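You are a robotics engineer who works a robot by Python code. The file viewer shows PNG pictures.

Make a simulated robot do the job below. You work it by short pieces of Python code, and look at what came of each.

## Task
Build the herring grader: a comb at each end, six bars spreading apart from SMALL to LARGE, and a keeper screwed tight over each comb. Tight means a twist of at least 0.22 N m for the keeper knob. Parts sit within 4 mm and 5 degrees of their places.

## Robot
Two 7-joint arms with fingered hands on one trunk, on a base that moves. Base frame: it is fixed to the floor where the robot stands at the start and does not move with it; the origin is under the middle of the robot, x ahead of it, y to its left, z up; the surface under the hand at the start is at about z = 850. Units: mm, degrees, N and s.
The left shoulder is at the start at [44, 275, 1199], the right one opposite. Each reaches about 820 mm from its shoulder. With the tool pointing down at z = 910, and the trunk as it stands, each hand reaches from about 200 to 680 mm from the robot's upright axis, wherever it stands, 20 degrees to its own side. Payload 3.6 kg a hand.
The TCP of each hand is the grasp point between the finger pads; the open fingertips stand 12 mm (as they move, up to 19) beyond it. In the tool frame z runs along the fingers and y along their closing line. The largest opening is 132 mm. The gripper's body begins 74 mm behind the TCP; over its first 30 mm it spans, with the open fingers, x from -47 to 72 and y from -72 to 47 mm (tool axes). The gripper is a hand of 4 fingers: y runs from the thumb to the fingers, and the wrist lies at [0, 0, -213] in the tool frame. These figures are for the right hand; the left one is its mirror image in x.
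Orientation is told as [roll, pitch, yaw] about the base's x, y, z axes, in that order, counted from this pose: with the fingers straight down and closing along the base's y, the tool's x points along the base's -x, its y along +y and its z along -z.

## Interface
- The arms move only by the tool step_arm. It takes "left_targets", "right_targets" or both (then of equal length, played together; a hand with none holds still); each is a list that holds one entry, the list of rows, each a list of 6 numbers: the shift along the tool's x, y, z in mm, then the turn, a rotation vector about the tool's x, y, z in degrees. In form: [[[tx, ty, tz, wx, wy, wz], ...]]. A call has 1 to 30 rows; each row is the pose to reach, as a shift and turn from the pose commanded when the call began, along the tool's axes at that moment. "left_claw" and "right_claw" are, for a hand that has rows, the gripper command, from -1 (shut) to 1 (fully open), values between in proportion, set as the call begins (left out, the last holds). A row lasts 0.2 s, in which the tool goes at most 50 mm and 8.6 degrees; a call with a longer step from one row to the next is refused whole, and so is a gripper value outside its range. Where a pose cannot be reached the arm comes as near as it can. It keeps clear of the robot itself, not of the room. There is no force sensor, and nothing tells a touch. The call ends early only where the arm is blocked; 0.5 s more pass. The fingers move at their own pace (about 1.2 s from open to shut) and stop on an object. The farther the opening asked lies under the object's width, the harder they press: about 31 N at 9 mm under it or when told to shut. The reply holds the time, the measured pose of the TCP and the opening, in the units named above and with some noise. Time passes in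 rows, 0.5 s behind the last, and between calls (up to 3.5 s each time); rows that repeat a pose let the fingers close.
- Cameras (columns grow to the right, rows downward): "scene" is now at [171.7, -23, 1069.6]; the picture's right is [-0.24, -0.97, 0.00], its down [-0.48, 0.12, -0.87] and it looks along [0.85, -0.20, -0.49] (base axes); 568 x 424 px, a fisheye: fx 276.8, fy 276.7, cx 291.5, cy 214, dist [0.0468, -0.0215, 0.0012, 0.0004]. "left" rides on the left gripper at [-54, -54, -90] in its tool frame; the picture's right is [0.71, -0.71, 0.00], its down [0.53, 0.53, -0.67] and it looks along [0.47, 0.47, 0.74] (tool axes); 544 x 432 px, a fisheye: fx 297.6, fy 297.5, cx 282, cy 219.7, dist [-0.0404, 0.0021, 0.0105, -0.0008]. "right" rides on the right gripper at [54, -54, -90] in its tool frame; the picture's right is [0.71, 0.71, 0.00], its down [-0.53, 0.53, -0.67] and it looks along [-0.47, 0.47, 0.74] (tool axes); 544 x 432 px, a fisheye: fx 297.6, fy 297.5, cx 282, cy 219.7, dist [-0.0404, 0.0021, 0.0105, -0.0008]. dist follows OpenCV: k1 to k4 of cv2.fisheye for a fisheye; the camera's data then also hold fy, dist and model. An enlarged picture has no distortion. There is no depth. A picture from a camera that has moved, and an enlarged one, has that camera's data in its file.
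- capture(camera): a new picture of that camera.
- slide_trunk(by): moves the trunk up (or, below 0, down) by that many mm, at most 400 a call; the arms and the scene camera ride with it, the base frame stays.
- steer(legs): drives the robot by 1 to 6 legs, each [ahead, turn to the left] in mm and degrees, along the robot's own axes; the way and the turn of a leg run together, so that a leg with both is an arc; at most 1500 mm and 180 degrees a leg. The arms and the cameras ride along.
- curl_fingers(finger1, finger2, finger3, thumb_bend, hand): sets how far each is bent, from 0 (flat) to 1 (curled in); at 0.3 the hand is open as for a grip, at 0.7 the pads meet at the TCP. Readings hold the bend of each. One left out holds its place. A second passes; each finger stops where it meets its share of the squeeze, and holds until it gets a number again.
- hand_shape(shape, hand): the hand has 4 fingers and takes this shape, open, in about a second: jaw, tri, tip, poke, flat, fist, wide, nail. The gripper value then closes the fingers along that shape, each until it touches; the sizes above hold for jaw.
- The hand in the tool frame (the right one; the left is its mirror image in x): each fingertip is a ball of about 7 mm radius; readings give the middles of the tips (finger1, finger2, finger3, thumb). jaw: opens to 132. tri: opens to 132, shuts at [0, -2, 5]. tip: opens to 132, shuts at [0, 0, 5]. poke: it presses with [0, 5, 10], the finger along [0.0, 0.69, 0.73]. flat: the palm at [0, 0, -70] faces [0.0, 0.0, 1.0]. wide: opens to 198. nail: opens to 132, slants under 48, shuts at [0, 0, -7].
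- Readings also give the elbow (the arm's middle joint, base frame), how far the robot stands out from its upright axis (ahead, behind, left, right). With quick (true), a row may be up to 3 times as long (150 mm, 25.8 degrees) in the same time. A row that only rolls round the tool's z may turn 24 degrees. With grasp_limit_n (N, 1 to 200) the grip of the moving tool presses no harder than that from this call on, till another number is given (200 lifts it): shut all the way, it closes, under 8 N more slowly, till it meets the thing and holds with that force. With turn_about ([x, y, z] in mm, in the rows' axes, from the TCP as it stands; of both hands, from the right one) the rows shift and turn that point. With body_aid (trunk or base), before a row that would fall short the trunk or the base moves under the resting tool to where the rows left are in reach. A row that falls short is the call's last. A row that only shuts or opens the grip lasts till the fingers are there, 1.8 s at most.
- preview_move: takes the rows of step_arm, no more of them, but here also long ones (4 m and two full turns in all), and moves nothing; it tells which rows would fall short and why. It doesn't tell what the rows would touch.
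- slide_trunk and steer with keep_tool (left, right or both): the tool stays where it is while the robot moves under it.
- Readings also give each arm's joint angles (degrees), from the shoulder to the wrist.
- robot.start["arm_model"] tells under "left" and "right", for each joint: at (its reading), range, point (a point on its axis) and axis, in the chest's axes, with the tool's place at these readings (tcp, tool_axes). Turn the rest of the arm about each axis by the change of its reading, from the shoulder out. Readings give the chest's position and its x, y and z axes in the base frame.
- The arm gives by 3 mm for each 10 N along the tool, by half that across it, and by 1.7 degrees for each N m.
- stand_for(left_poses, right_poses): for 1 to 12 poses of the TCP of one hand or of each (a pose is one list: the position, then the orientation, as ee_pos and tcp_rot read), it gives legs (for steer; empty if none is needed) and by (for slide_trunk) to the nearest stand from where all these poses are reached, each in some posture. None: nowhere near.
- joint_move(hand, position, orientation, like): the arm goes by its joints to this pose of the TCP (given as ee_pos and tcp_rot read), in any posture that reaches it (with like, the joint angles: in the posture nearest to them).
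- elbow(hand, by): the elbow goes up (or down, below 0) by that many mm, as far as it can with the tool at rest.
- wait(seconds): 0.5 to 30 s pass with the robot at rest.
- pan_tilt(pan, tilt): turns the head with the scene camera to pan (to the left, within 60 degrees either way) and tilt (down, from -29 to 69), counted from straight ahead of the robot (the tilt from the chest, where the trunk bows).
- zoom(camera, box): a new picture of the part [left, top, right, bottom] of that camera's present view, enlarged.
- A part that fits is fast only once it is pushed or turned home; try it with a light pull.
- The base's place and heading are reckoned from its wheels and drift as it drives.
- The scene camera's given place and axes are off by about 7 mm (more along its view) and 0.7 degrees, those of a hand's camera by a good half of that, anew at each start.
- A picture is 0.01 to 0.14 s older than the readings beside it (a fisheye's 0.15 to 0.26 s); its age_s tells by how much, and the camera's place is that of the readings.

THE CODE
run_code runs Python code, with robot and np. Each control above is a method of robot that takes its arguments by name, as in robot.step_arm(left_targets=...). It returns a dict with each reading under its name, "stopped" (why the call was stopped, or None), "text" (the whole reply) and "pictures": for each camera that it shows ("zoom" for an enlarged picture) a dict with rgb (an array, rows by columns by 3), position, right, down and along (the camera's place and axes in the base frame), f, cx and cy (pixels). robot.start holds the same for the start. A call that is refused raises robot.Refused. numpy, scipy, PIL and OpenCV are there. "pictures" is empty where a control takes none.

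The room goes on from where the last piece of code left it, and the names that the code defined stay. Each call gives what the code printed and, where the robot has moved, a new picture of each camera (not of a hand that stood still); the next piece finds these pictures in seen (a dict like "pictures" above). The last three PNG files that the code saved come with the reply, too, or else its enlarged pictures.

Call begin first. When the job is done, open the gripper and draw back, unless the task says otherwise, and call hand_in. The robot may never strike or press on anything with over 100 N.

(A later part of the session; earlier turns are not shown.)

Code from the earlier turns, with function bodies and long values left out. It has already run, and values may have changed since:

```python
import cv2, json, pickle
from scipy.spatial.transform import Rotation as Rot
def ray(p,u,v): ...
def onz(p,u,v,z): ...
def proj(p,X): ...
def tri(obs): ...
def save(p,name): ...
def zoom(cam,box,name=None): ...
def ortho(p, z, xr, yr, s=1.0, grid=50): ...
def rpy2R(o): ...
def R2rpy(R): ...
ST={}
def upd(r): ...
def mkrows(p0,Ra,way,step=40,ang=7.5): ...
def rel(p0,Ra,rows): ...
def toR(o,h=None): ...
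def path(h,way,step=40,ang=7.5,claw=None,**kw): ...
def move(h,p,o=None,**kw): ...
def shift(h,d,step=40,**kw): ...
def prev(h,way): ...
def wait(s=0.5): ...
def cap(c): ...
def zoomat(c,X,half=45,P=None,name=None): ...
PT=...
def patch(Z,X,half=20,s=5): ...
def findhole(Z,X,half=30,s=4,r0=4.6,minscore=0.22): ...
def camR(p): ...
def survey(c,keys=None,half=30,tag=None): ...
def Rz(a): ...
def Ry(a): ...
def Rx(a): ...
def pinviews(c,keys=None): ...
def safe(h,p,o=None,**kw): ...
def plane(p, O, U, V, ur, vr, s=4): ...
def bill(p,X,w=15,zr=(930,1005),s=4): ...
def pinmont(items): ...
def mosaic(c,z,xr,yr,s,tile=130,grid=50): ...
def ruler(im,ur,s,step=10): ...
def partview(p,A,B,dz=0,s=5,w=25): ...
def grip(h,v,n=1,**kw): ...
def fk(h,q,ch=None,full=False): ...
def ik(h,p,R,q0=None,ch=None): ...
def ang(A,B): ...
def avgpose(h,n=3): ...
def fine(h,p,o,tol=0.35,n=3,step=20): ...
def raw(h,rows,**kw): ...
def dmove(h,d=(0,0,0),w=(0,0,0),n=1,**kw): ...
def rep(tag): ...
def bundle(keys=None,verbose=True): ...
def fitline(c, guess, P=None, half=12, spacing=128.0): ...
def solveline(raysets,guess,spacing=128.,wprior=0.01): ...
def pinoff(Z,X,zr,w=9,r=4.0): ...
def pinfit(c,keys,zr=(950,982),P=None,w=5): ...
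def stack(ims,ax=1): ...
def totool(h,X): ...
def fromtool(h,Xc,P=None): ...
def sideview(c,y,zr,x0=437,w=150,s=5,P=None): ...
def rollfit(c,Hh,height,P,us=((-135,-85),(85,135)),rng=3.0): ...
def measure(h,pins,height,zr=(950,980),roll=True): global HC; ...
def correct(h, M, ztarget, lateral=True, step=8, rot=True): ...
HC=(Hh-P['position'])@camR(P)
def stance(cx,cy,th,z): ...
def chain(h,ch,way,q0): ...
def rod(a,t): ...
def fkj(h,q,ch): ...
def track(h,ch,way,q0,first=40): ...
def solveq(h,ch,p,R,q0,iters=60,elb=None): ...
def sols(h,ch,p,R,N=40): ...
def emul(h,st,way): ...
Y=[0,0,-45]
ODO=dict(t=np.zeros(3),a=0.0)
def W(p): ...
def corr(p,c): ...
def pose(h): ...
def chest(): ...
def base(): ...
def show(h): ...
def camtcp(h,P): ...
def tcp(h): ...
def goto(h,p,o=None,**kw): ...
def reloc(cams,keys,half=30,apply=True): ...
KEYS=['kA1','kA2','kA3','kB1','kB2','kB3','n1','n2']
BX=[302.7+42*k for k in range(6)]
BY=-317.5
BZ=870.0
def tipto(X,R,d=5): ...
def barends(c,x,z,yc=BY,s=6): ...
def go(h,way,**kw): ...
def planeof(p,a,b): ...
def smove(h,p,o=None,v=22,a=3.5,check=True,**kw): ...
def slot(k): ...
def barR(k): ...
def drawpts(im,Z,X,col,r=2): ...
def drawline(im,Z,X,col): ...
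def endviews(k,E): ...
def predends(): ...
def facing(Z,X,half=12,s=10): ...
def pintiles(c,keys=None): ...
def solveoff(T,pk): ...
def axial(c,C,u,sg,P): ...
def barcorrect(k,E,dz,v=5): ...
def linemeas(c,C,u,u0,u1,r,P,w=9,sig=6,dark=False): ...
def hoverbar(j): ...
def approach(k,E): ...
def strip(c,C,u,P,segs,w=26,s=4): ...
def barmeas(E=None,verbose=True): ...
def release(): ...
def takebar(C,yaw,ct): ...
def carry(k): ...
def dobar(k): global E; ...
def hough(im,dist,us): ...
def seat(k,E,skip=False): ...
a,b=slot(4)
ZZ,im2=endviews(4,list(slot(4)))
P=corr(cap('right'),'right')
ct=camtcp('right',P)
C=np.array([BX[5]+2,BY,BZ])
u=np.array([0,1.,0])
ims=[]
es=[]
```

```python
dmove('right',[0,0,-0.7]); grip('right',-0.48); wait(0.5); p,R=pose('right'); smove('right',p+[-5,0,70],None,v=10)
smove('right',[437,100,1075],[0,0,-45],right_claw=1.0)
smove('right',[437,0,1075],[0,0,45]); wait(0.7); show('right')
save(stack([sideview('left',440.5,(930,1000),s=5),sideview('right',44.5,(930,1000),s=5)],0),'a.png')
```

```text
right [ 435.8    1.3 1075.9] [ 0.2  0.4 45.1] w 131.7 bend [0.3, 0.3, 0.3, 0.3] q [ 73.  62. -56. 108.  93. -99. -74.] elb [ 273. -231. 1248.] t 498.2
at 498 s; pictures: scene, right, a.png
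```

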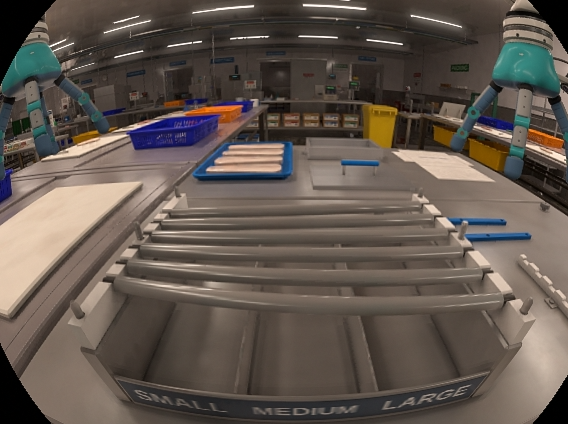

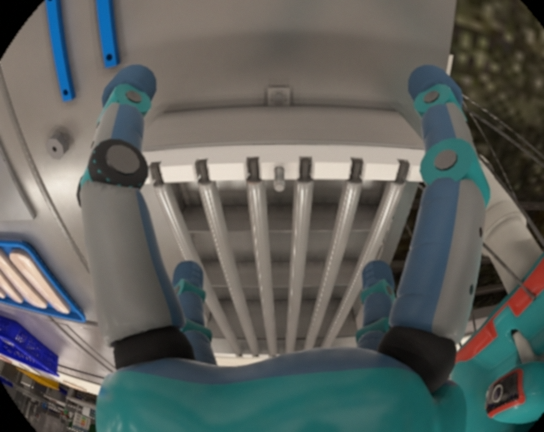

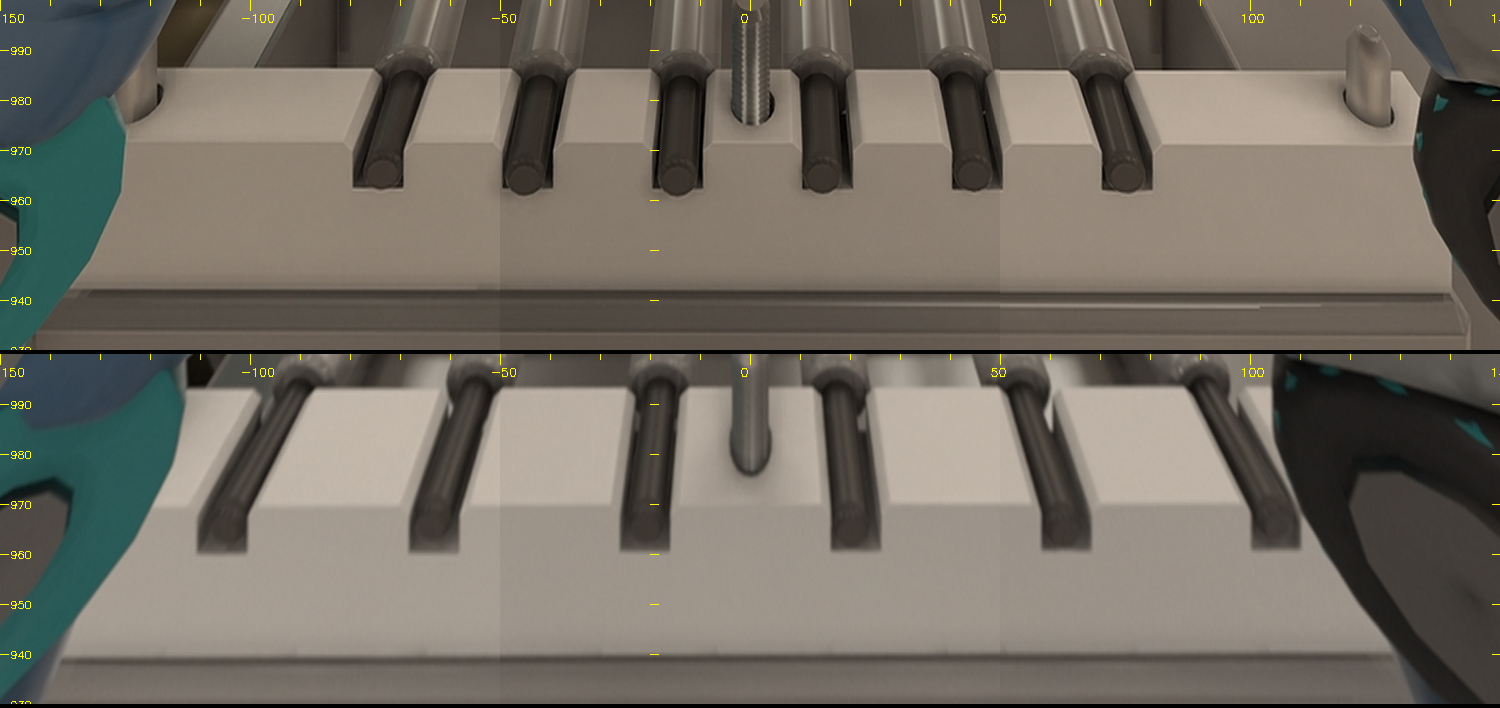

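```python
smove('right',[430,-30,1120],[0,0,-45])
go('left',[([400,560,1150],[0,0,45]),([350,520,1170],[0,0,-45])],claw=-0.3); show('left'); show('right')
def emul(h,st,way):
    cx,cy,th,dz=st; b=base(); Rm=Rz(b[2]-th)
    w=[(Rm@(np.array(p,float)-[cx,cy,dz])+[b[0],b[1],0],Rm@toR(o)) for p,o in way]
    p0,Ra=pose(h); rows=mkrows(p0,Ra,w,2000,80)
    return robot.preview_move(**{h+'_targets':[rel(p0,Ra,rows)]})['text'].split('\n')[0][:260]
Y2=[0,0,45]
for th,cx,sy in [(45,-66,-10),(45,-66,-50),(55,-58,-40),(55,-58,-80)]:
    cy=sy-40*np.sin(np.radians(th))+277*np.cos(np.radians(th)); sx=cx+40*np.cos(np.radians(th))+277*np.sin(np.radians(th))
    for dz in (-40,):
        st=(cx,cy,th,dz); print(np.round(st),'shoulder',round(sx),sy)
        print('  kA',emul('right',st,[([600,-143,1000],Y),([699,-143,920],Y),([699,-143,862],Y),([699,-143,920],Y),([600,-143,1040],Y),([520,150,1040],Y2),([437,433,1040],Y2),([437,433,980],Y2)]))
        print('  kB',emul('right',st,[([600,-143,1000],Y),([623,-172,862],Y),([600,-143,1040],Y),([437,53,1040],Y2),([437,53,980],Y2)]))
        print('  n1',emul('right',st,[([650,57,1060],Y),([747,57,930],Ry(-5)@rpy2R(Y)),([747,57,874],Ry(-5)@rpy2R(Y)),([650,57,1060],Y)]))
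```

```text
Traceback (most recent call last):
  File "code78", line 3, in <module>
    go('left',[([400,560,1150],[0,0,45]),([350,520,1170],[0,0,-45])],claw=-0.3); show('left'); show('right')
    ~~^^^^^^^^^^^^^^^^^^^^^^^^^^^^^^^^^^^^^^^^^^^^^^^^^^^^^^^^^^^^^^^^^^^^^^^^^
  File "code48", line 6, in go
    if 'every row is in reach' not in t: raise RuntimeError(t)
                                         ^^^^^^^^^^^^^^^^^^^^^
RuntimeError: left hand would fall short: row 8 (row 8: joint 3, 7 at its end (1 is at the shoulder); short by 6.0 mm and 94.0 degrees; another posture of the arm reaches the last pose; with body_aid the robot looks for a place from which the rows are in reach)
left fingertips at the last pose, as now bent (base frame): [[401.0, 469.0, 1165.0], [401.0, 572.0, 1165.0], [298.0, 572.0, 1164.0], [297.0, 469.0, 1164.0]]
at 504 s; pictures: scene, right
```

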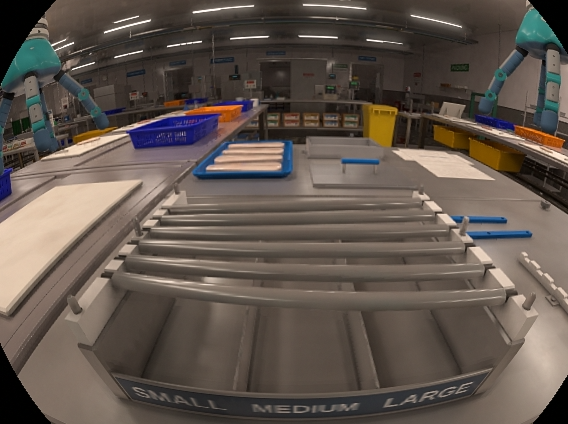

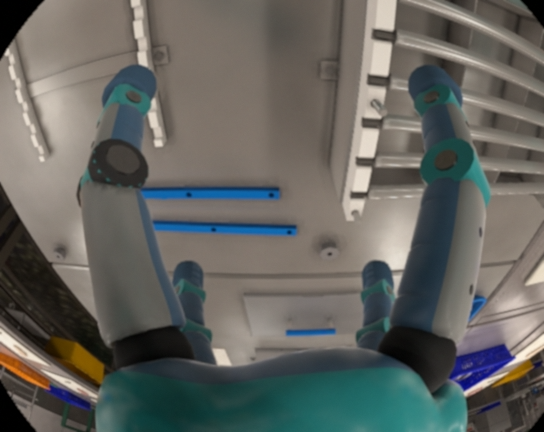

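```python
go('left',[([400,560,1150],[0,0,45])],claw=-0.3); go('left',[([350,520,1170],[0,0,-45])]); show('left'); show('right')
def emul(h,st,way):
    cx,cy,th,dz=st; b=base(); Rm=Rz(b[2]-th)
    w=[(Rm@(np.array(p,float)-[cx,cy,dz])+[b[0],b[1],0],Rm@toR(o)) for p,o in way]
    p0,Ra=pose(h); rows=mkrows(p0,Ra,w,2000,80)
    return robot.preview_move(**{h+'_targets':[rel(p0,Ra,rows)]})['text'].split('\n')[0][:260]
Y2=[0,0,45]
for th,cx,sy in [(45,-66,-10),(45,-66,-50),(55,-58,-40),(55,-58,-80)]:
    cy=sy-40*np.sin(np.radians(th))+277*np.cos(np.radians(th)); sx=cx+40*np.cos(np.radians(th))+277*np.sin(np.radians(th))
    for dz in (-40,):
        st=(cx,cy,th,dz); print(np.round(st),'shoulder',round(sx),sy)
        print('  kA',emul('right',st,[([600,-143,1000],Y),([699,-143,920],Y),([699,-143,862],Y),([699,-143,920],Y),([600,-143,1040],Y),([520,150,1040],Y2),([437,433,1040],Y2),([437,433,980],Y2)]))
        print('  kB',emul('right',st,[([600,-143,1000],Y),([623,-172,862],Y),([600,-143,1040],Y),([437,53,1040],Y2),([437,53,980],Y2)]))
        print('  n1',emul('right',st,[([650,57,1060],Y),([747,57,930],Ry(-5)@rpy2R(Y)),([747,57,874],Ry(-5)@rpy2R(Y)),([650,57,1060],Y)]))
```

```text
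left [ 349.9  518.8 1168.8] [ -0.2   0.2 -45. ] w 46.8 bend [0.56, 0.56, 0.56, 0.56] q [106.  80. -81. 122. -63.  90. -71.] elb [ 197.  768. 1373.] t 509.5
right [ 430.8  -31.2 1120.6] [  0.5   0.  -44.9] w 131.7 bend [0.3, 0.3, 0.3, 0.3] q [ 79.  70. -58. 108. 100. -99.  12.] elb [ 248. -250. 1284.] t 509.5
[-66. 158.  45. -40.] shoulder 158 -10
  kA every row is in reach
  kB every row is in reach
  n1 every row is in reach
[-66. 118.  45. -40.] shoulder 158 -50
  kA every row is in reach
  kB every row is in reach
  n1 every row is in reach
[-58.  86.  55. -40.] shoulder 192 -40
  kA every row is in reach
  kB every row is in reach
  n1 every row is in reach
[-58.  46.  55. -40.] shoulder 192 -80
  kA every row is in reach
  kB every row is in reach
  n1 every row is in reach
at 509 s; pictures: scene, left
```

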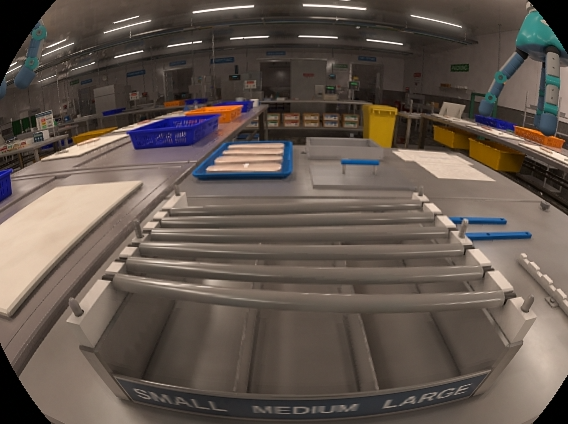

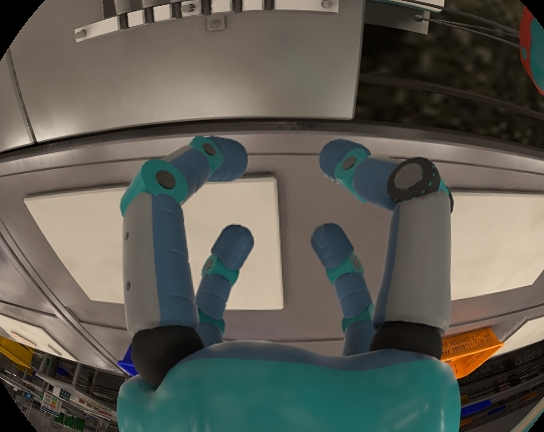

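```python
upd(robot.steer(legs=[[-85,0]])); print(base(),chest()[0])
if base()[0]<-72:
    upd(robot.steer(legs=[[0,90],[-185,0]])); print(base(),chest()[0])
    upd(robot.steer(legs=[[0,round(55-base()[2])]])); print(base(),chest()[0])
robot.pan_tilt(pan=-50,tilt=35); wait(0.7); show('right')
```

```text
[-90.28 248.61   0.22] [ -87.1   253.12 1221.7 ]
[-28.98  67.25  90.62] [ -29.89   71.74 1222.  ]
STOPPED: stopped in leg 1: the robot was blocked (the scanner: something stands in the base's way); the commanded pose is now the measured one
[-51.2   73.86  64.92] [ -50.81   76.26 1221.7 ]
right [ 392.7  342.6 1119.3] [ 0.4  0.  19.4] w 131.7 bend [0.3, 0.3, 0.3, 0.3] q [ 79.  70. -58. 108. 100. -99.  12.] elb [ 517.   79. 1282.] t 525.4
at 525 s; pictures: scene, right, left
```

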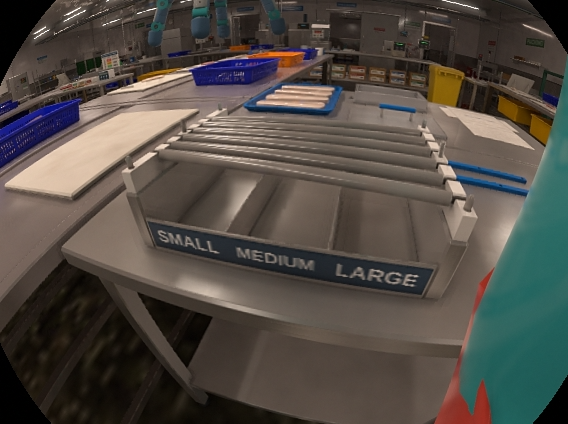

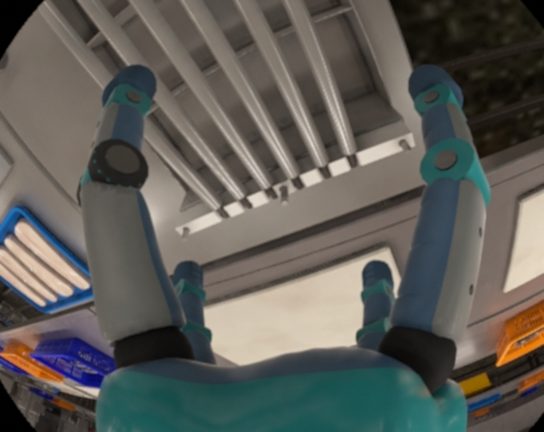

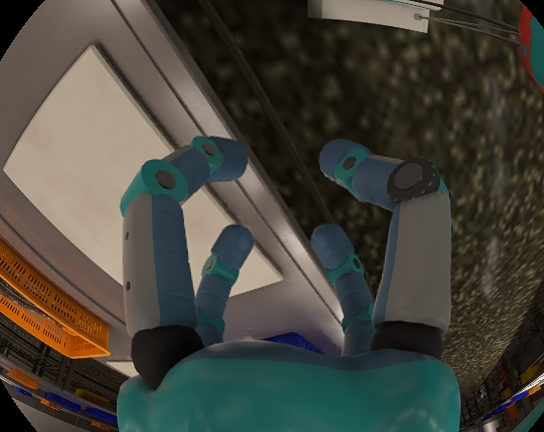

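```python
print(chest()[0],fkj('right',ST['right_joint angles'],chest())[3][1])
smove('right',[500,150,1100],[0,0,-10],v=30); smove('right',[580,-130,1060],Y,v=30); wait(0.7); show('right')
save(reloc(['right'],KEYS,half=30),'a.png'); print(ODO,base())
b=base()
for dz in(0,-40):
  for back in (0,60):
    st=(b[0]-back*np.cos(np.radians(b[2])),b[1]-back*np.sin(np.radians(b[2])),b[2],dz); print(np.round(st))
    print('  kA',emul('right',st,[([699,-143,920],Y),([699,-143,862],Y),([699,-143,920],Y),([600,-143,1040],Y),([520,150,1040],Y2),([437,433,1040],Y2),([437,433,980],Y2)]))
    print('  kB',emul('right',st,[([623,-172,862],Y),([600,-143,1040],Y),([437,53,1040],Y2),([437,53,980],Y2)]))
    print('  n1',emul('right',st,[([650,57,1060],Y),([747,57,930],Y),([747,57,874],Y),([650,57,1060],Y)]))
```

```text
[ -50.81   76.26 1221.7 ] [ 216.89   -7.42 1238.3 ]
Traceback (most recent call last):
  File "code81", line 3, in <module>
    smove('right',[500,150,1100],[0,0,-10],v=30); smove('right',[580,-130,1060],Y,v=30); wait(0.7); show('right')
                                                  ~~~~~^^^^^^^^^^^^^^^^^^^^^^^^^^^^^^^^
  File "code57", line 9, in smove
    if 'every row is in reach' not in t: raise RuntimeError(t)
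                                         ^^^^^^^^^^^^^^^^^^^^^
RuntimeError: right hand would fall short: row 8, 9, 10 (row 8: joint 2 at its end (1 is at the shoulder); short by 11.0 mm and 1.0 degrees; another posture of the arm reaches the last pose; with body_aid the robot looks for a place from which the rows are in reach)
right fingertips at the last pose, as now bent (base frame): [[526.0, -79.0, 1054.0], [628.0, -79.0, 1053.0], [629.0, -181.0, 1052.0], [525.0, -181.0, 1053.0]]
at 527 s; pictures: scene, right
```

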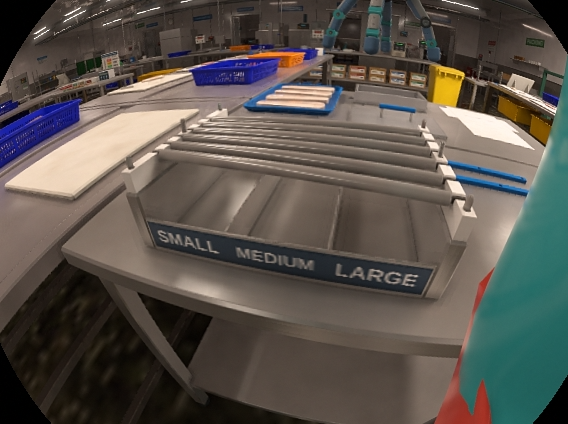

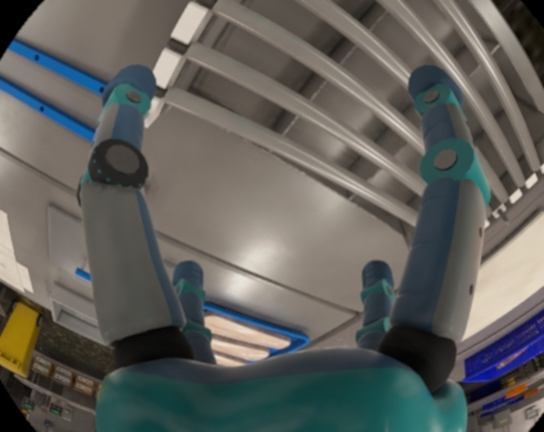

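```python
show('right')
def emul(h,st,way):
    cx,cy,th,dz=st; b=base(); Rm=Rz(b[2]-th)
    w=[(Rm@(np.array(p,float)-[cx,cy,dz])+[b[0],b[1],0],Rm@toR(o)) for p,o in way]
    p0,Ra=pose(h); rows=mkrows(p0,Ra,w,90,30)[:30]
    return robot.preview_move(**{h+'_targets':[rel(p0,Ra,rows)]})['text'].split('\n')[0][:160]
b=base()
for dz in(0,-40):
  for back in (0,50):
    st=(b[0]-back*np.cos(np.radians(b[2])),b[1]-back*np.sin(np.radians(b[2])),b[2],dz); print(np.round(st))
    print('  kA',emul('right',st,[([650,80,1060],Y),([699,-143,960],Y),([699,-143,862],Y),([699,-143,920],Y),([670,-143,1030],Y),([600,150,1040],Y2),([437,433,1040],Y2),([437,433,980],Y2)]))
    print('  kB',emul('right',st,[([650,80,1060],Y),([670,-150,1000],Y),([623,-172,930],Y),([623,-172,862],Y),([623,-172,930],Y),([660,-143,1030],Y),([600,53,1040],Y2),([437,53,1040],Y2),([437,53,980],Y2)]))
    print('  kB2',emul('right',st,[([650,80,1060],Y),([670,-150,1000],Y),([623,-172,930],Y),([623,-172,862],Y),([623,-172,930],Y),([660,-143,1030],Y),([600,150,1040],Y2),([437,433,1040],Y2),([437,433,980],Y2)]))
    print('  n1',emul('right',st,[([650,57,1060],Y),([747,57,930],Y),([747,57,874],Y),([650,57,1060],Y)]))
```

```text
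right [ 499.6  147.1 1100.9] [ -0.1  -0.2 -10.2] w 131.7 bend [0.3, 0.3, 0.3, 0.3] q [ 60. 115. -57. 124. 110. -82.  12.] elb [ 479. -137. 1347.] t 527.5
[-51.  74.  65.   0.]
  kA every row is in reach
  kB right hand would fall short: row 16, 17 (row 16: joint 2, 4 at its end (1 is at the shoulder); short by 6.0 mm and 0.0 degrees; another posture of the arm reach
  kB2 every row is in reach
  n1 every row is in reach
[-72.  29.  65.   0.]
  kA every row is in reach
  kB every row is in reach
  kB2 every row is in reach
  n1 every row is in reach
[-51.  74.  65. -40.]
  kA every row is in reach
  kB right hand would fall short: row 17 (row 17: joint 2, 4 at its end (1 is at the shoulder); short by 50.0 mm and 0.0 degrees; another posture of the arm reaches 
  kB2 every row is in reach
  n1 every row is in reach
[-72.  29.  65. -40.]
  kA every row is in reach
  kB every row is in reach
  kB2 every row is in reach
  n1 every row is in reach
at 527 s; pictures: scene
```

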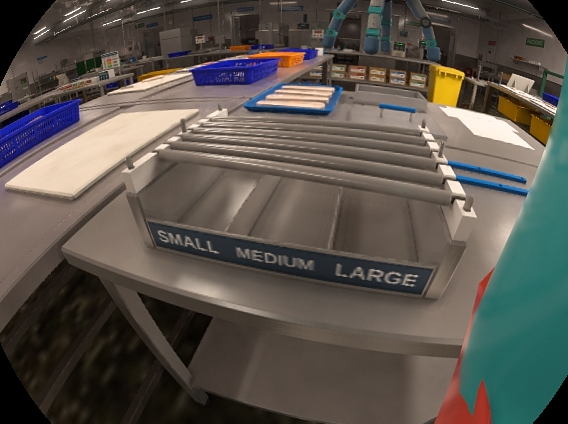

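```python
upd(robot.steer(legs=[[-55,0]])); print(base(),fkj('right',ST['right_joint angles'],chest())[3][1])
smove('right',[630,60,1070],Y,v=30); smove('right',[660,-150,1000],Y,v=30); wait(0.7); show('right')
save(reloc(['right'],KEYS,half=30),'a.png'); print(ODO,base())
```

```text
[-76.11  23.36  64.82] [ 193.58  -60.37 1233.29]
right [ 659.6 -148.7  999.6] [ -0.1   0.2 -45.2] w 131.7 bend [0.3, 0.3, 0.3, 0.3] q [ 42. 125. -92.  87. 131. -54. -22.] elb [ 425. -221. 1365.] t 534.2
right kA2 [-8.52 -6.82]; right kA3 [-10.43  -7.15]; right kB2 [-9.11 -5.76]; 
fit -0.8647461848636575 [-6.43  3.68  0.  ] res 0.252159219144346
{'t': array([-3.76,  2.11,  0.  ]), 'a': np.float64(-0.6416429390191513)} [-81.97  28.39  63.96]
at 534 s; pictures: scene, right, left, a.png
```

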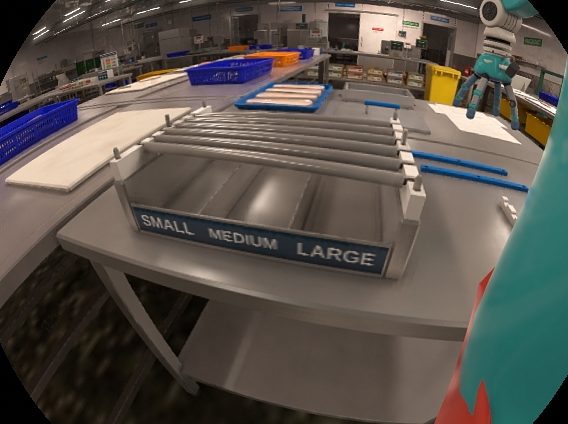

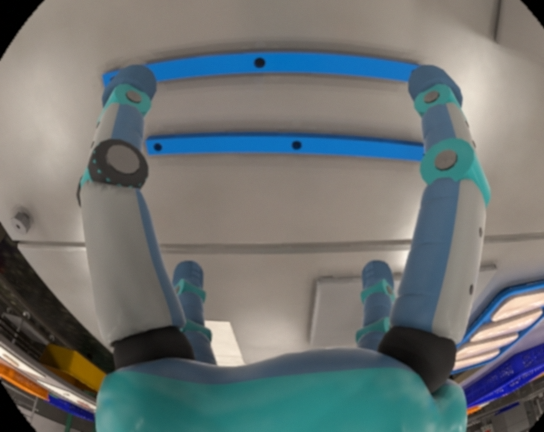

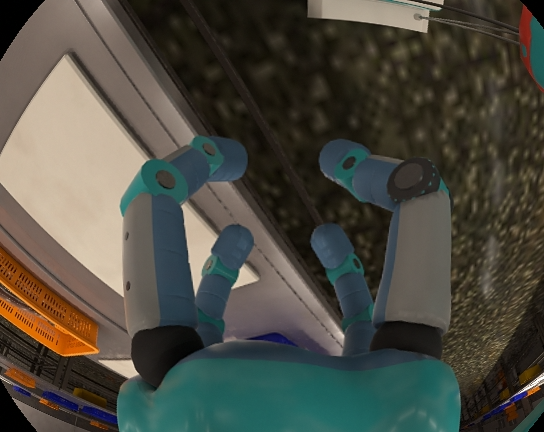

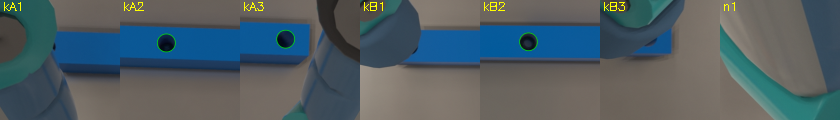

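```python
def hoverkeeper(n):
    g=np.array([PT[n+'3'],PT[n+'2'],PT[n+'1']]); yaw=ang(g[0],g[2])-90; Rk=Rz(yaw)@rpy2R(Y)
    smove('right',np.r_[g[1][:2],960],Rk,v=20,right_claw=-0.25); smove('right',np.r_[g[1][:2],895],Rk,v=12); wait(0.7); show('right')
    P=corr(cap('right'),'right'); rays,idx,im=fitline('right',g,P); Hh,e=solveline([(rays,idx)],g); ct=camtcp('right',P)
    print(idx,(Hh-g).round(2).tolist(),e,'camtcp-reading',ct-pose('right')[0]); return Hh,ct,Rk,im,idx
Hh,ct,Rk,im,idx=hoverkeeper('kB')
T1,i1,Ps=pintiles('scene'); save(stack([im,i1],0),'a.png')
```

```text
right [ 625.3 -170.9  894.4] [  0.2   0.  -46.5] w 48.9 bend [0.55, 0.55, 0.55, 0.55] q [  39.  116. -104.   90.  135.  -35.  -25.] elb [ 445. -212. 1335.] t 537.6
[0, 1, 2] [[-0.53, 0.48, -0.81], [-0.72, 0.62, -0.33], [-0.75, 0.59, -0.01]] 0.006261138249485043 camtcp-reading [-0.71  0.53  1.99]
at 538 s; pictures: scene, right, a.png
```

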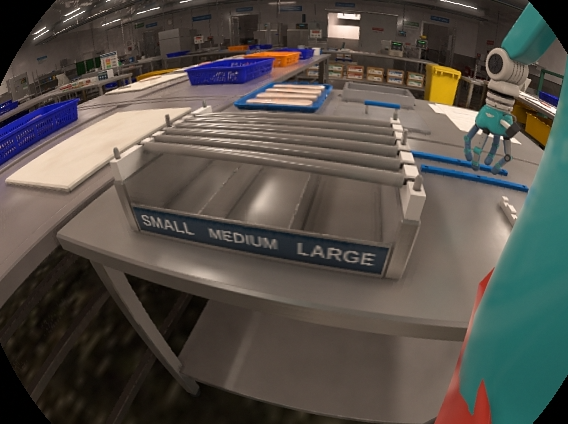

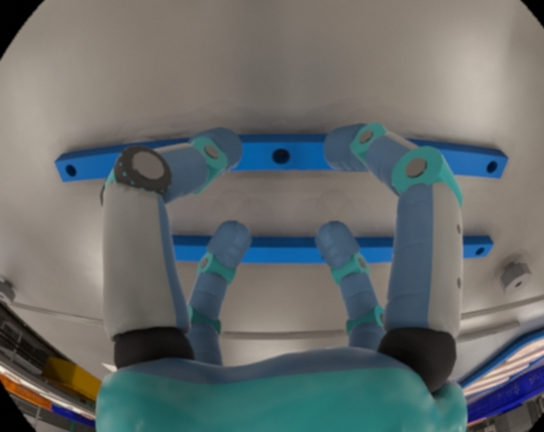

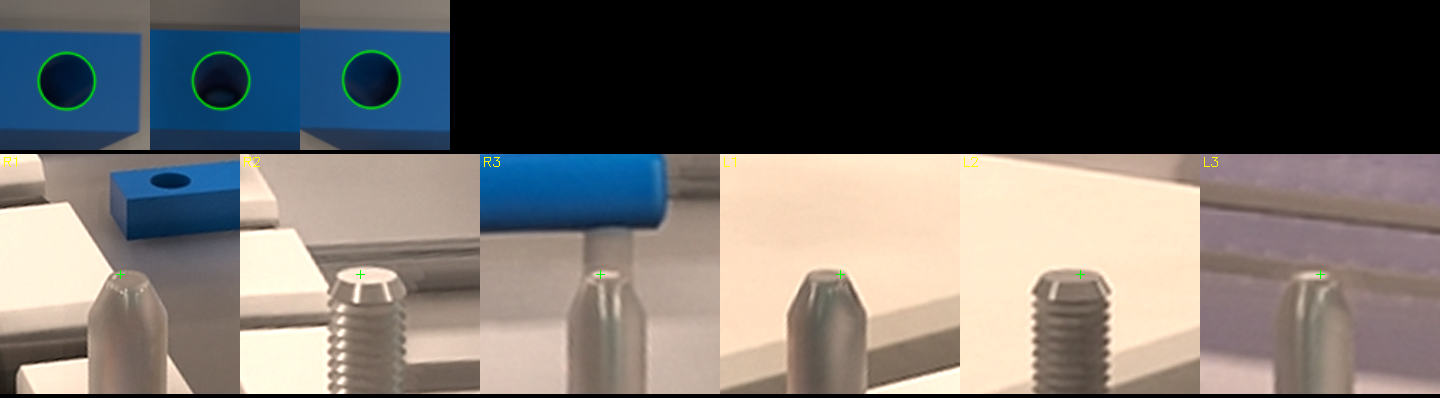

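```python
def takekeeper(Hh,ct):
    global HC
    d=Hh[1]+[0,0,2.8]-ct; print(d); dmove('right',d*[1,1,0]+[0,0,-12],n=3); dmove('right',[0,0,d[2]+12],n=7); wait(0.6); show('right')
    P=corr(cap('right'),'right'); rays,idx,im=fitline('right',Hh,P)
    if len(idx)==3: H2,e=solveline([(rays,idx)],Hh); print('tcp - mid hole',camtcp('right',P)-H2[1])
    grip('right',-0.85,grasp_limit_n=16); wait(1.0); print(ST['right_gripper_width'],ST['right_fingertips'])
    dmove('right',[0,0,20],n=6); wait(0.7); print(ST['right_gripper_width'],ST['right_fingertips'])
    P=corr(cap('right'),'right'); g=Hh+[0,0,20]; rays,idx,im=fitline('right',g,P); H2,e=solveline([(rays,idx)],g); print(idx,H2,e,'tcp - mid hole',camtcp('right',P)-H2[1]); HC=(H2-P['position'])@camR(P)
    return im
im=takekeeper(Hh,ct); save(stack([im,zoomat('scene',[623,-172,880],60)['rgb']]),'a.png')
```

```text
[ -1.91  -0.8  -32.66]
right [ 621.8 -173.8  862.5] [  0.2   0.  -46.5] w 49.5 bend [0.55, 0.55, 0.55, 0.55] q [  37.  112. -106.   88.  139.  -31.  -28.] elb [ 455. -203. 1312.] t 540.7
tcp - mid hole [-0.12 -0.97  3.18]
24.6 [[17.4, 0.2, 4.8], [-0.2, 16.9, 4.4], [-16.6, -0.4, 3.9], [0.2, -15.9, 3.7]]
24.6 [[17.4, 0.2, 4.8], [-0.2, 16.9, 4.4], [-16.6, -0.4, 3.9], [0.2, -15.9, 3.7]]
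[0, 1, 2] [[ 621.12 -299.49  881.62]
 [ 624.36 -171.53  881.2 ]
 [ 627.6   -43.57  880.78]] 0.03301235748024567 tcp - mid hole [-0.96 -2.51  2.28]
at 545 s; pictures: scene, right, a.png
```

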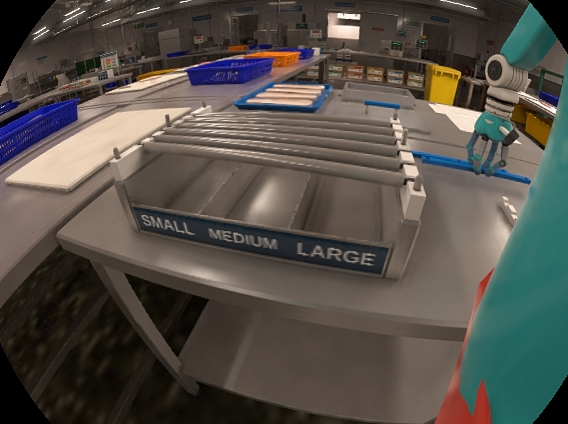

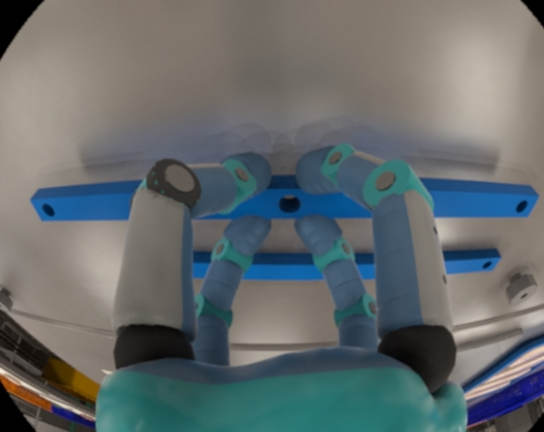

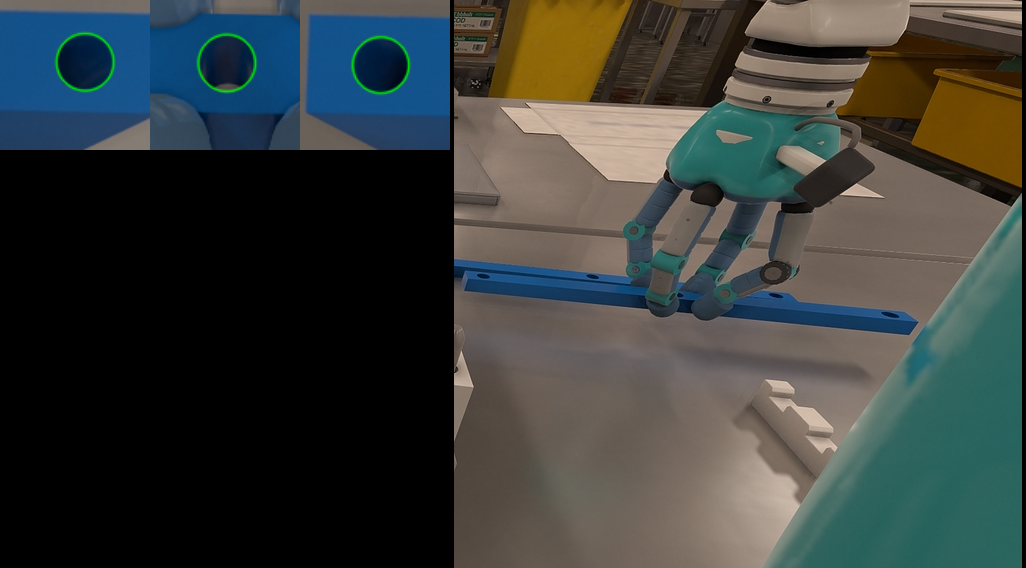

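```python
robot.pan_tilt(pan=-28,tilt=20)
smove('right',[640,-160,960],None,v=16); smove('right',[660,-120,1045],Y,v=20)
smove('right',[600,170,1045],Y2); smove('right',[437,432.5,1045],Y2); smove('right',[437,432.5,1026],Y2,v=6); wait(0.7); show('right'); print(ST['right_fingertips'])
M=measure('right',['L1','L2','L3'],10,zr=(974,982)); save(M['im'],'a.png')
```

```text
right [ 438.1  432.2 1025.1] [-0.2  0.6 44.8] w 24.6 bend [0.65, 0.64, 0.64, 0.63] q [ 80.  45. -68.  60.  89. -91. -41.] elb [ 427.  143. 1233.] t 561.7
[[17.4, 0.2, 4.8], [-0.2, 16.9, 4.4], [-16.6, -0.4, 3.9], [0.2, -15.9, 3.7]]
found [0, 1, 2] roll -1.2 pin shift [-1.43  0.71] [-0.03  0.03 -0.03]
bottom holes minus pin tips [[0.13, 1.31, 26.71], [0.13, 0.82, 20.85], [0.13, 0.32, 26.98]]
at 562 s; pictures: scene, right, a.png
```

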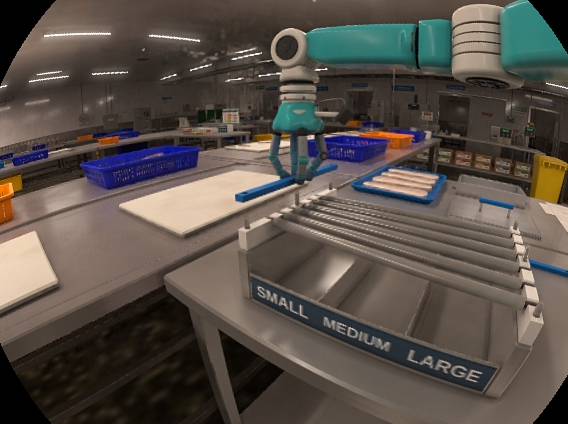

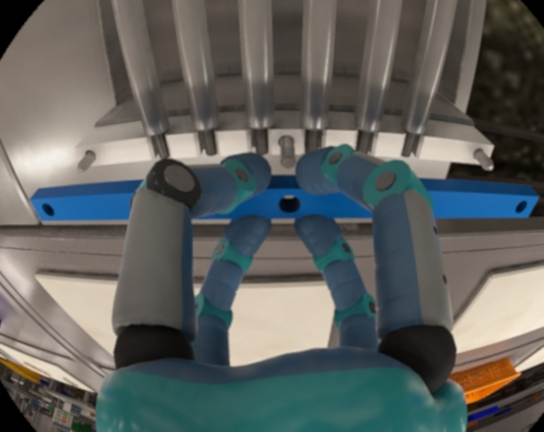

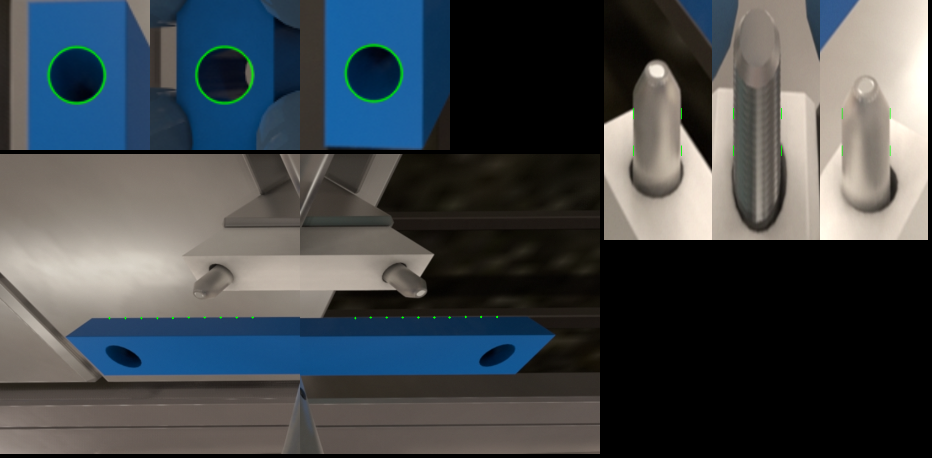

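```python
def correct(h,M,ztarget,step=8,rot=True):
    Rp=M['Rp']; ut=(M['T'][2]-M['T'][0]); ut[2]=0; ut/=np.linalg.norm(ut); ut*=np.sign(ut@Rp[:,0])
    Rt=np.stack([ut,np.cross([0,0,1],ut),[0,0,1]],1); dR=Rot.from_matrix(Rt@Rp.T) if rot else Rot.identity()
    pt=camtcp(h,M['P']); B=M['B'][1]; tgt=np.r_[M['T'][1][:2],ztarget]; newp=tgt+dR.apply(pt-B); d=newp-pt; w=dR.as_rotvec(degrees=True)
    print('move',d,'turn',w); n=int(max(1,np.ceil(np.linalg.norm(d)/step)))
    dmove(h,d,w,n=n); wait(0.6)
def startkeeper(pins,M):
    correct('right',M,1001); M=measure('right',pins,10,zr=(974,982)); E=M['B']-M['T']; ims=[M['im']]
    if np.abs(E[1,:2]).max()<1.0 and np.abs(E[:,:2]).max()<1.6:
        dmove('right',[-E[1,0],-E[1,1],-3],n=2); dmove('right',[0,0,-(M['B'][1,2]-3-982)],n=9); wait(0.6); show('right'); print(ST['right_fingertips'])
        ims.append(zoomat('scene',M['T'][1],70)['rgb'])
    else: print('not lowered')
    return stack(ims)
save(startkeeper(['L1','L2','L3'],M),'a.png')
```

```text
move [ -0.11  -0.55 -13.12] turn [-1.2   0.06  0.22]
found [0, 1, 2] roll 0.15 pin shift [-1.42  1.5 ] [-0.08  0.08 -0.07]
bottom holes minus pin tips [[-0.21, -0.92, 15.21], [-0.21, -0.29, 8.88], [-0.21, 0.34, 14.55]]
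right [436.7 432.3 992.4] [-0.7  1.1 45.4] w 25.3 bend [0.65, 0.65, 0.64, 0.63] q [ 78.  43. -69.  58.  87. -89. -42.] elb [ 425.  147. 1219.] t 567.9
[[17.4, 0.2, 4.8], [-0.2, 16.9, 4.4], [-16.6, -0.4, 3.9], [0.2, -15.9, 3.7]]
at 568 s; pictures: scene, right, a.png
```

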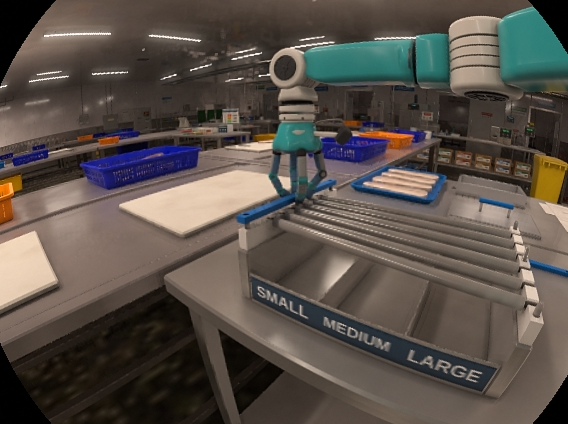

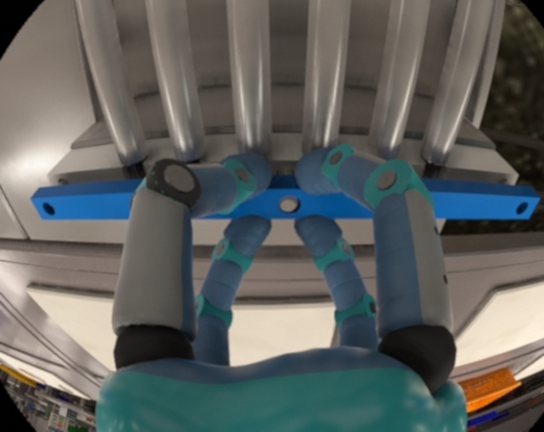

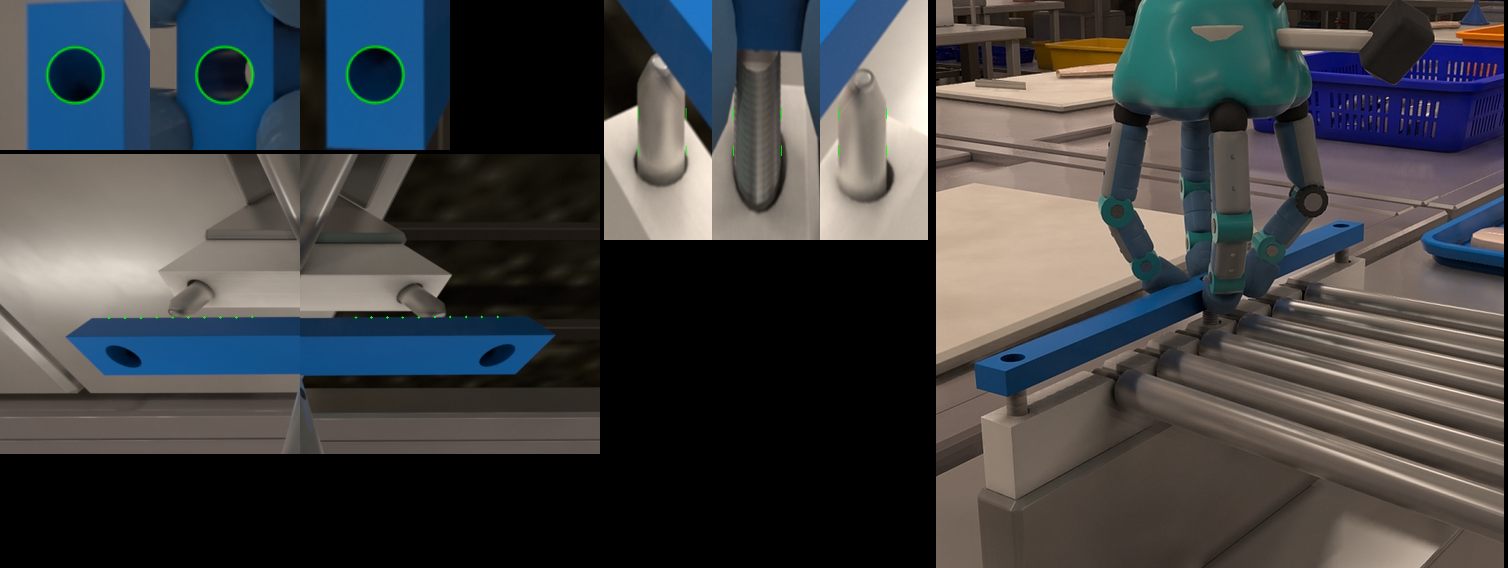

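```python
dmove('right',[0,0,-5],n=3); wait(0.5); show('right'); grip('right',-0.35); wait(0.5)
dmove('right',[0,0,70],n=6); wait(0.7)
save(stack([sideview('scene',424.5,(935,1005),s=5),sideview('right',424.5,(935,1005),s=5)],0),'a.png')
```

```text
right [436.7 433.1 988.7] [-0.7  1.1 45.4] w 25.1 bend [0.65, 0.65, 0.65, 0.63] q [ 77.  43. -69.  58.  87. -89. -42.] elb [ 425.  147. 1216.] t 569.5
at 574 s; pictures: scene, right, a.png
```

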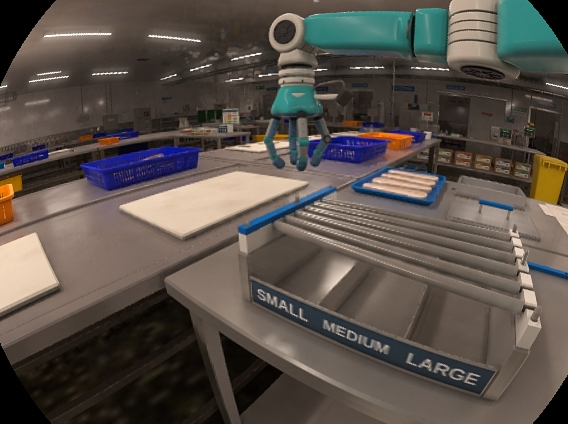

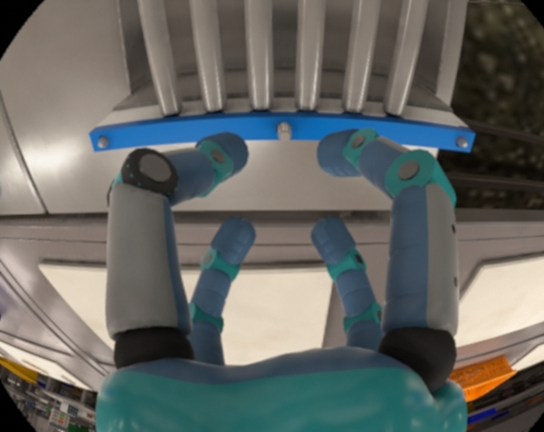

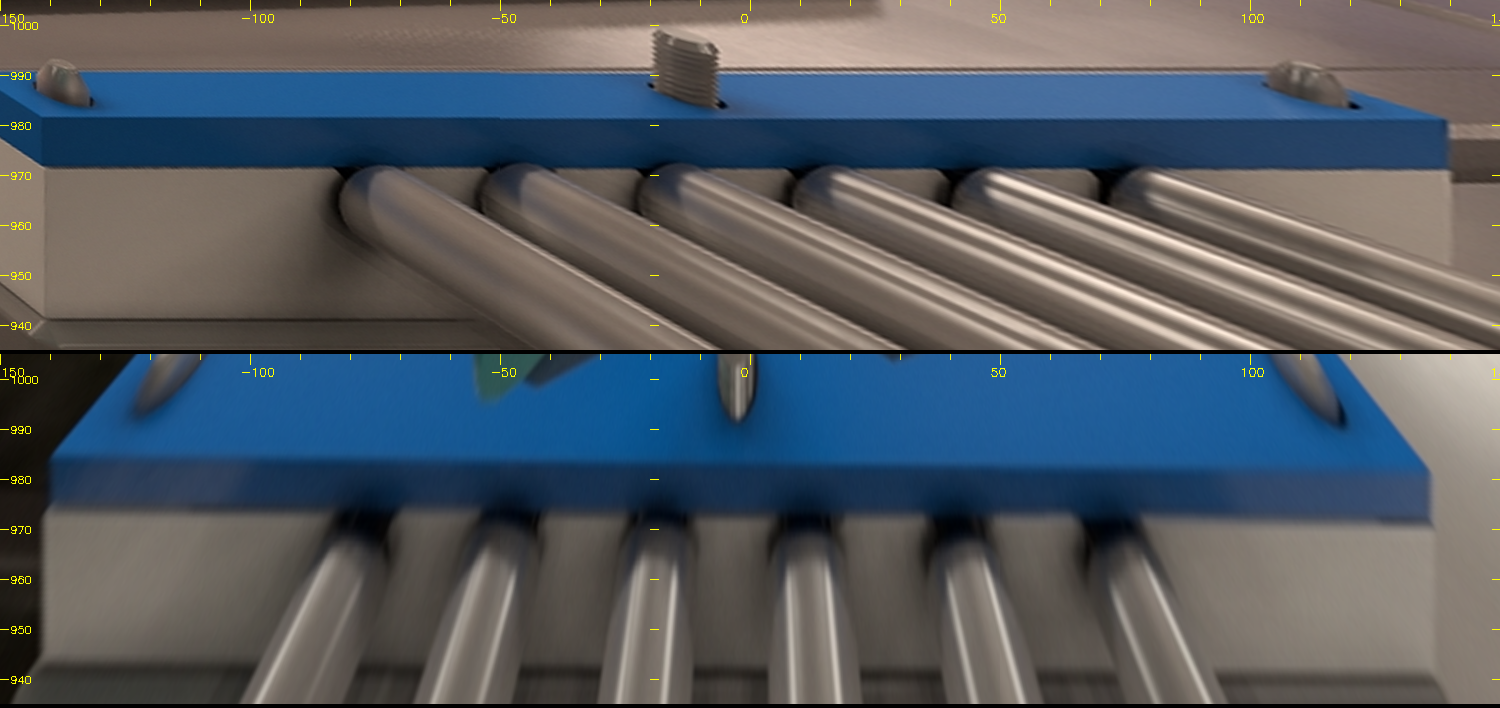

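```python
robot.pan_tilt(pan=-55,tilt=25)
smove('right',[600,170,1060],[0,0,0],v=30); smove('right',[670,-120,1045],Y,v=30)
Hh,ct,Rk,im,idx=hoverkeeper('kA')
if len(idx)==3:
    im2=takekeeper(Hh,ct); save(stack([im,im2],0),'a.png')
```

```text
right [ 697.2 -144.2  896.2] [ -0.1  -0.3 -47.9] w 48.5 bend [0.55, 0.55, 0.55, 0.56] q [ 32. 105. -91.  67. 139. -48. -28.] elb [ 471. -182. 1287.] t 585.0
[0, 1, 2] [[-1.03, -1.19, -0.12], [-1.15, -1.19, 0.11], [-1.28, -1.21, 0.36]] 0.028191578512434035 camtcp-reading [ 1.7  -1.04  2.29]
[ -1.27   0.8  -34.29]
right [ 696.9 -142.5  862.3] [  0.   -0.3 -47.9] w 48.7 bend [0.55, 0.55, 0.55, 0.56] q [ 35. 100. -98.  64. 143. -44. -30.] elb [ 479. -167. 1264.] t 588.1
tcp - mid hole [-0.    0.86  3.52]
21.8 [[16.8, 0.3, 4.0], [0.8, 16.2, 5.2], [-17.1, 0.2, 4.9], [-0.4, -16.8, 5.4]]
21.8 [[16.8, 0.3, 4.0], [0.8, 16.2, 5.2], [-17.1, 0.2, 4.9], [-0.4, -16.8, 5.4]]
[0, 1, 2] [[ 694.55 -271.13  879.99]
 [ 700.03 -143.25  880.39]
 [ 705.52  -15.37  880.8 ]] 0.055846861737606446 tcp - mid hole [-1.39 -0.22  2.61]
at 592 s; pictures: scene, right, a.png
```

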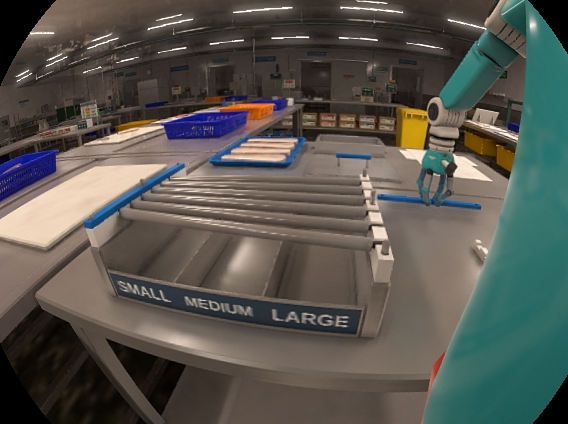

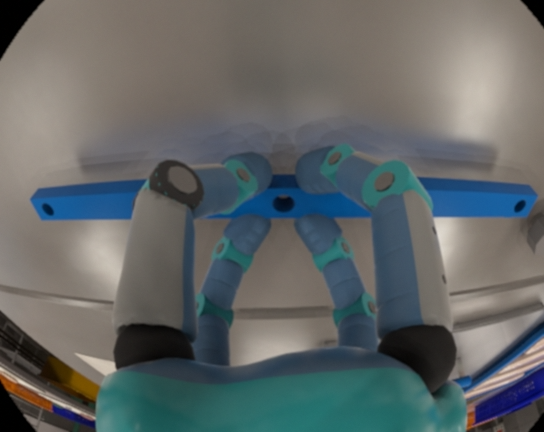

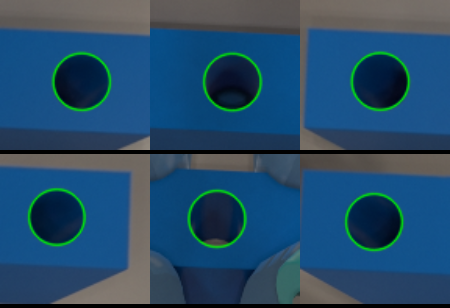

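```python
smove('right',[690,-140,960],None,v=16); smove('right',[670,-100,1045],Y,v=20)
smove('right',[600,70,1045],Y2); smove('right',[437,52.5,1045],Y2,v=16); smove('right',[437,52.5,1026],Y2,v=6); wait(0.7); show('right'); print(ST['right_fingertips'])
M=measure('right',['R1','R2','R3'],10,zr=(974,982)); save(M['im'],'a.png')
```

```text
right [ 437.3   52.2 1027.1] [ 0.   0.  45.2] w 21.8 bend [0.64, 0.64, 0.64, 0.64] q [ 52. 120. -67. 137. 100. -64. -40.] elb [ 432. -209. 1359.] t 605.3
[[16.8, -0.5, 4.0], [0.8, 16.2, 5.2], [-17.1, 0.2, 4.9], [-0.4, -16.8, 5.4]]
found [0, 1, 2] roll -1.5 pin shift [-1.64 -0.3 ] [-0.16  0.17 -0.16]
bottom holes minus pin tips [[1.89, -0.45, 28.8], [1.89, 0.24, 21.8], [1.88, 0.94, 26.8]]
at 605 s; pictures: scene, right, a.png
```

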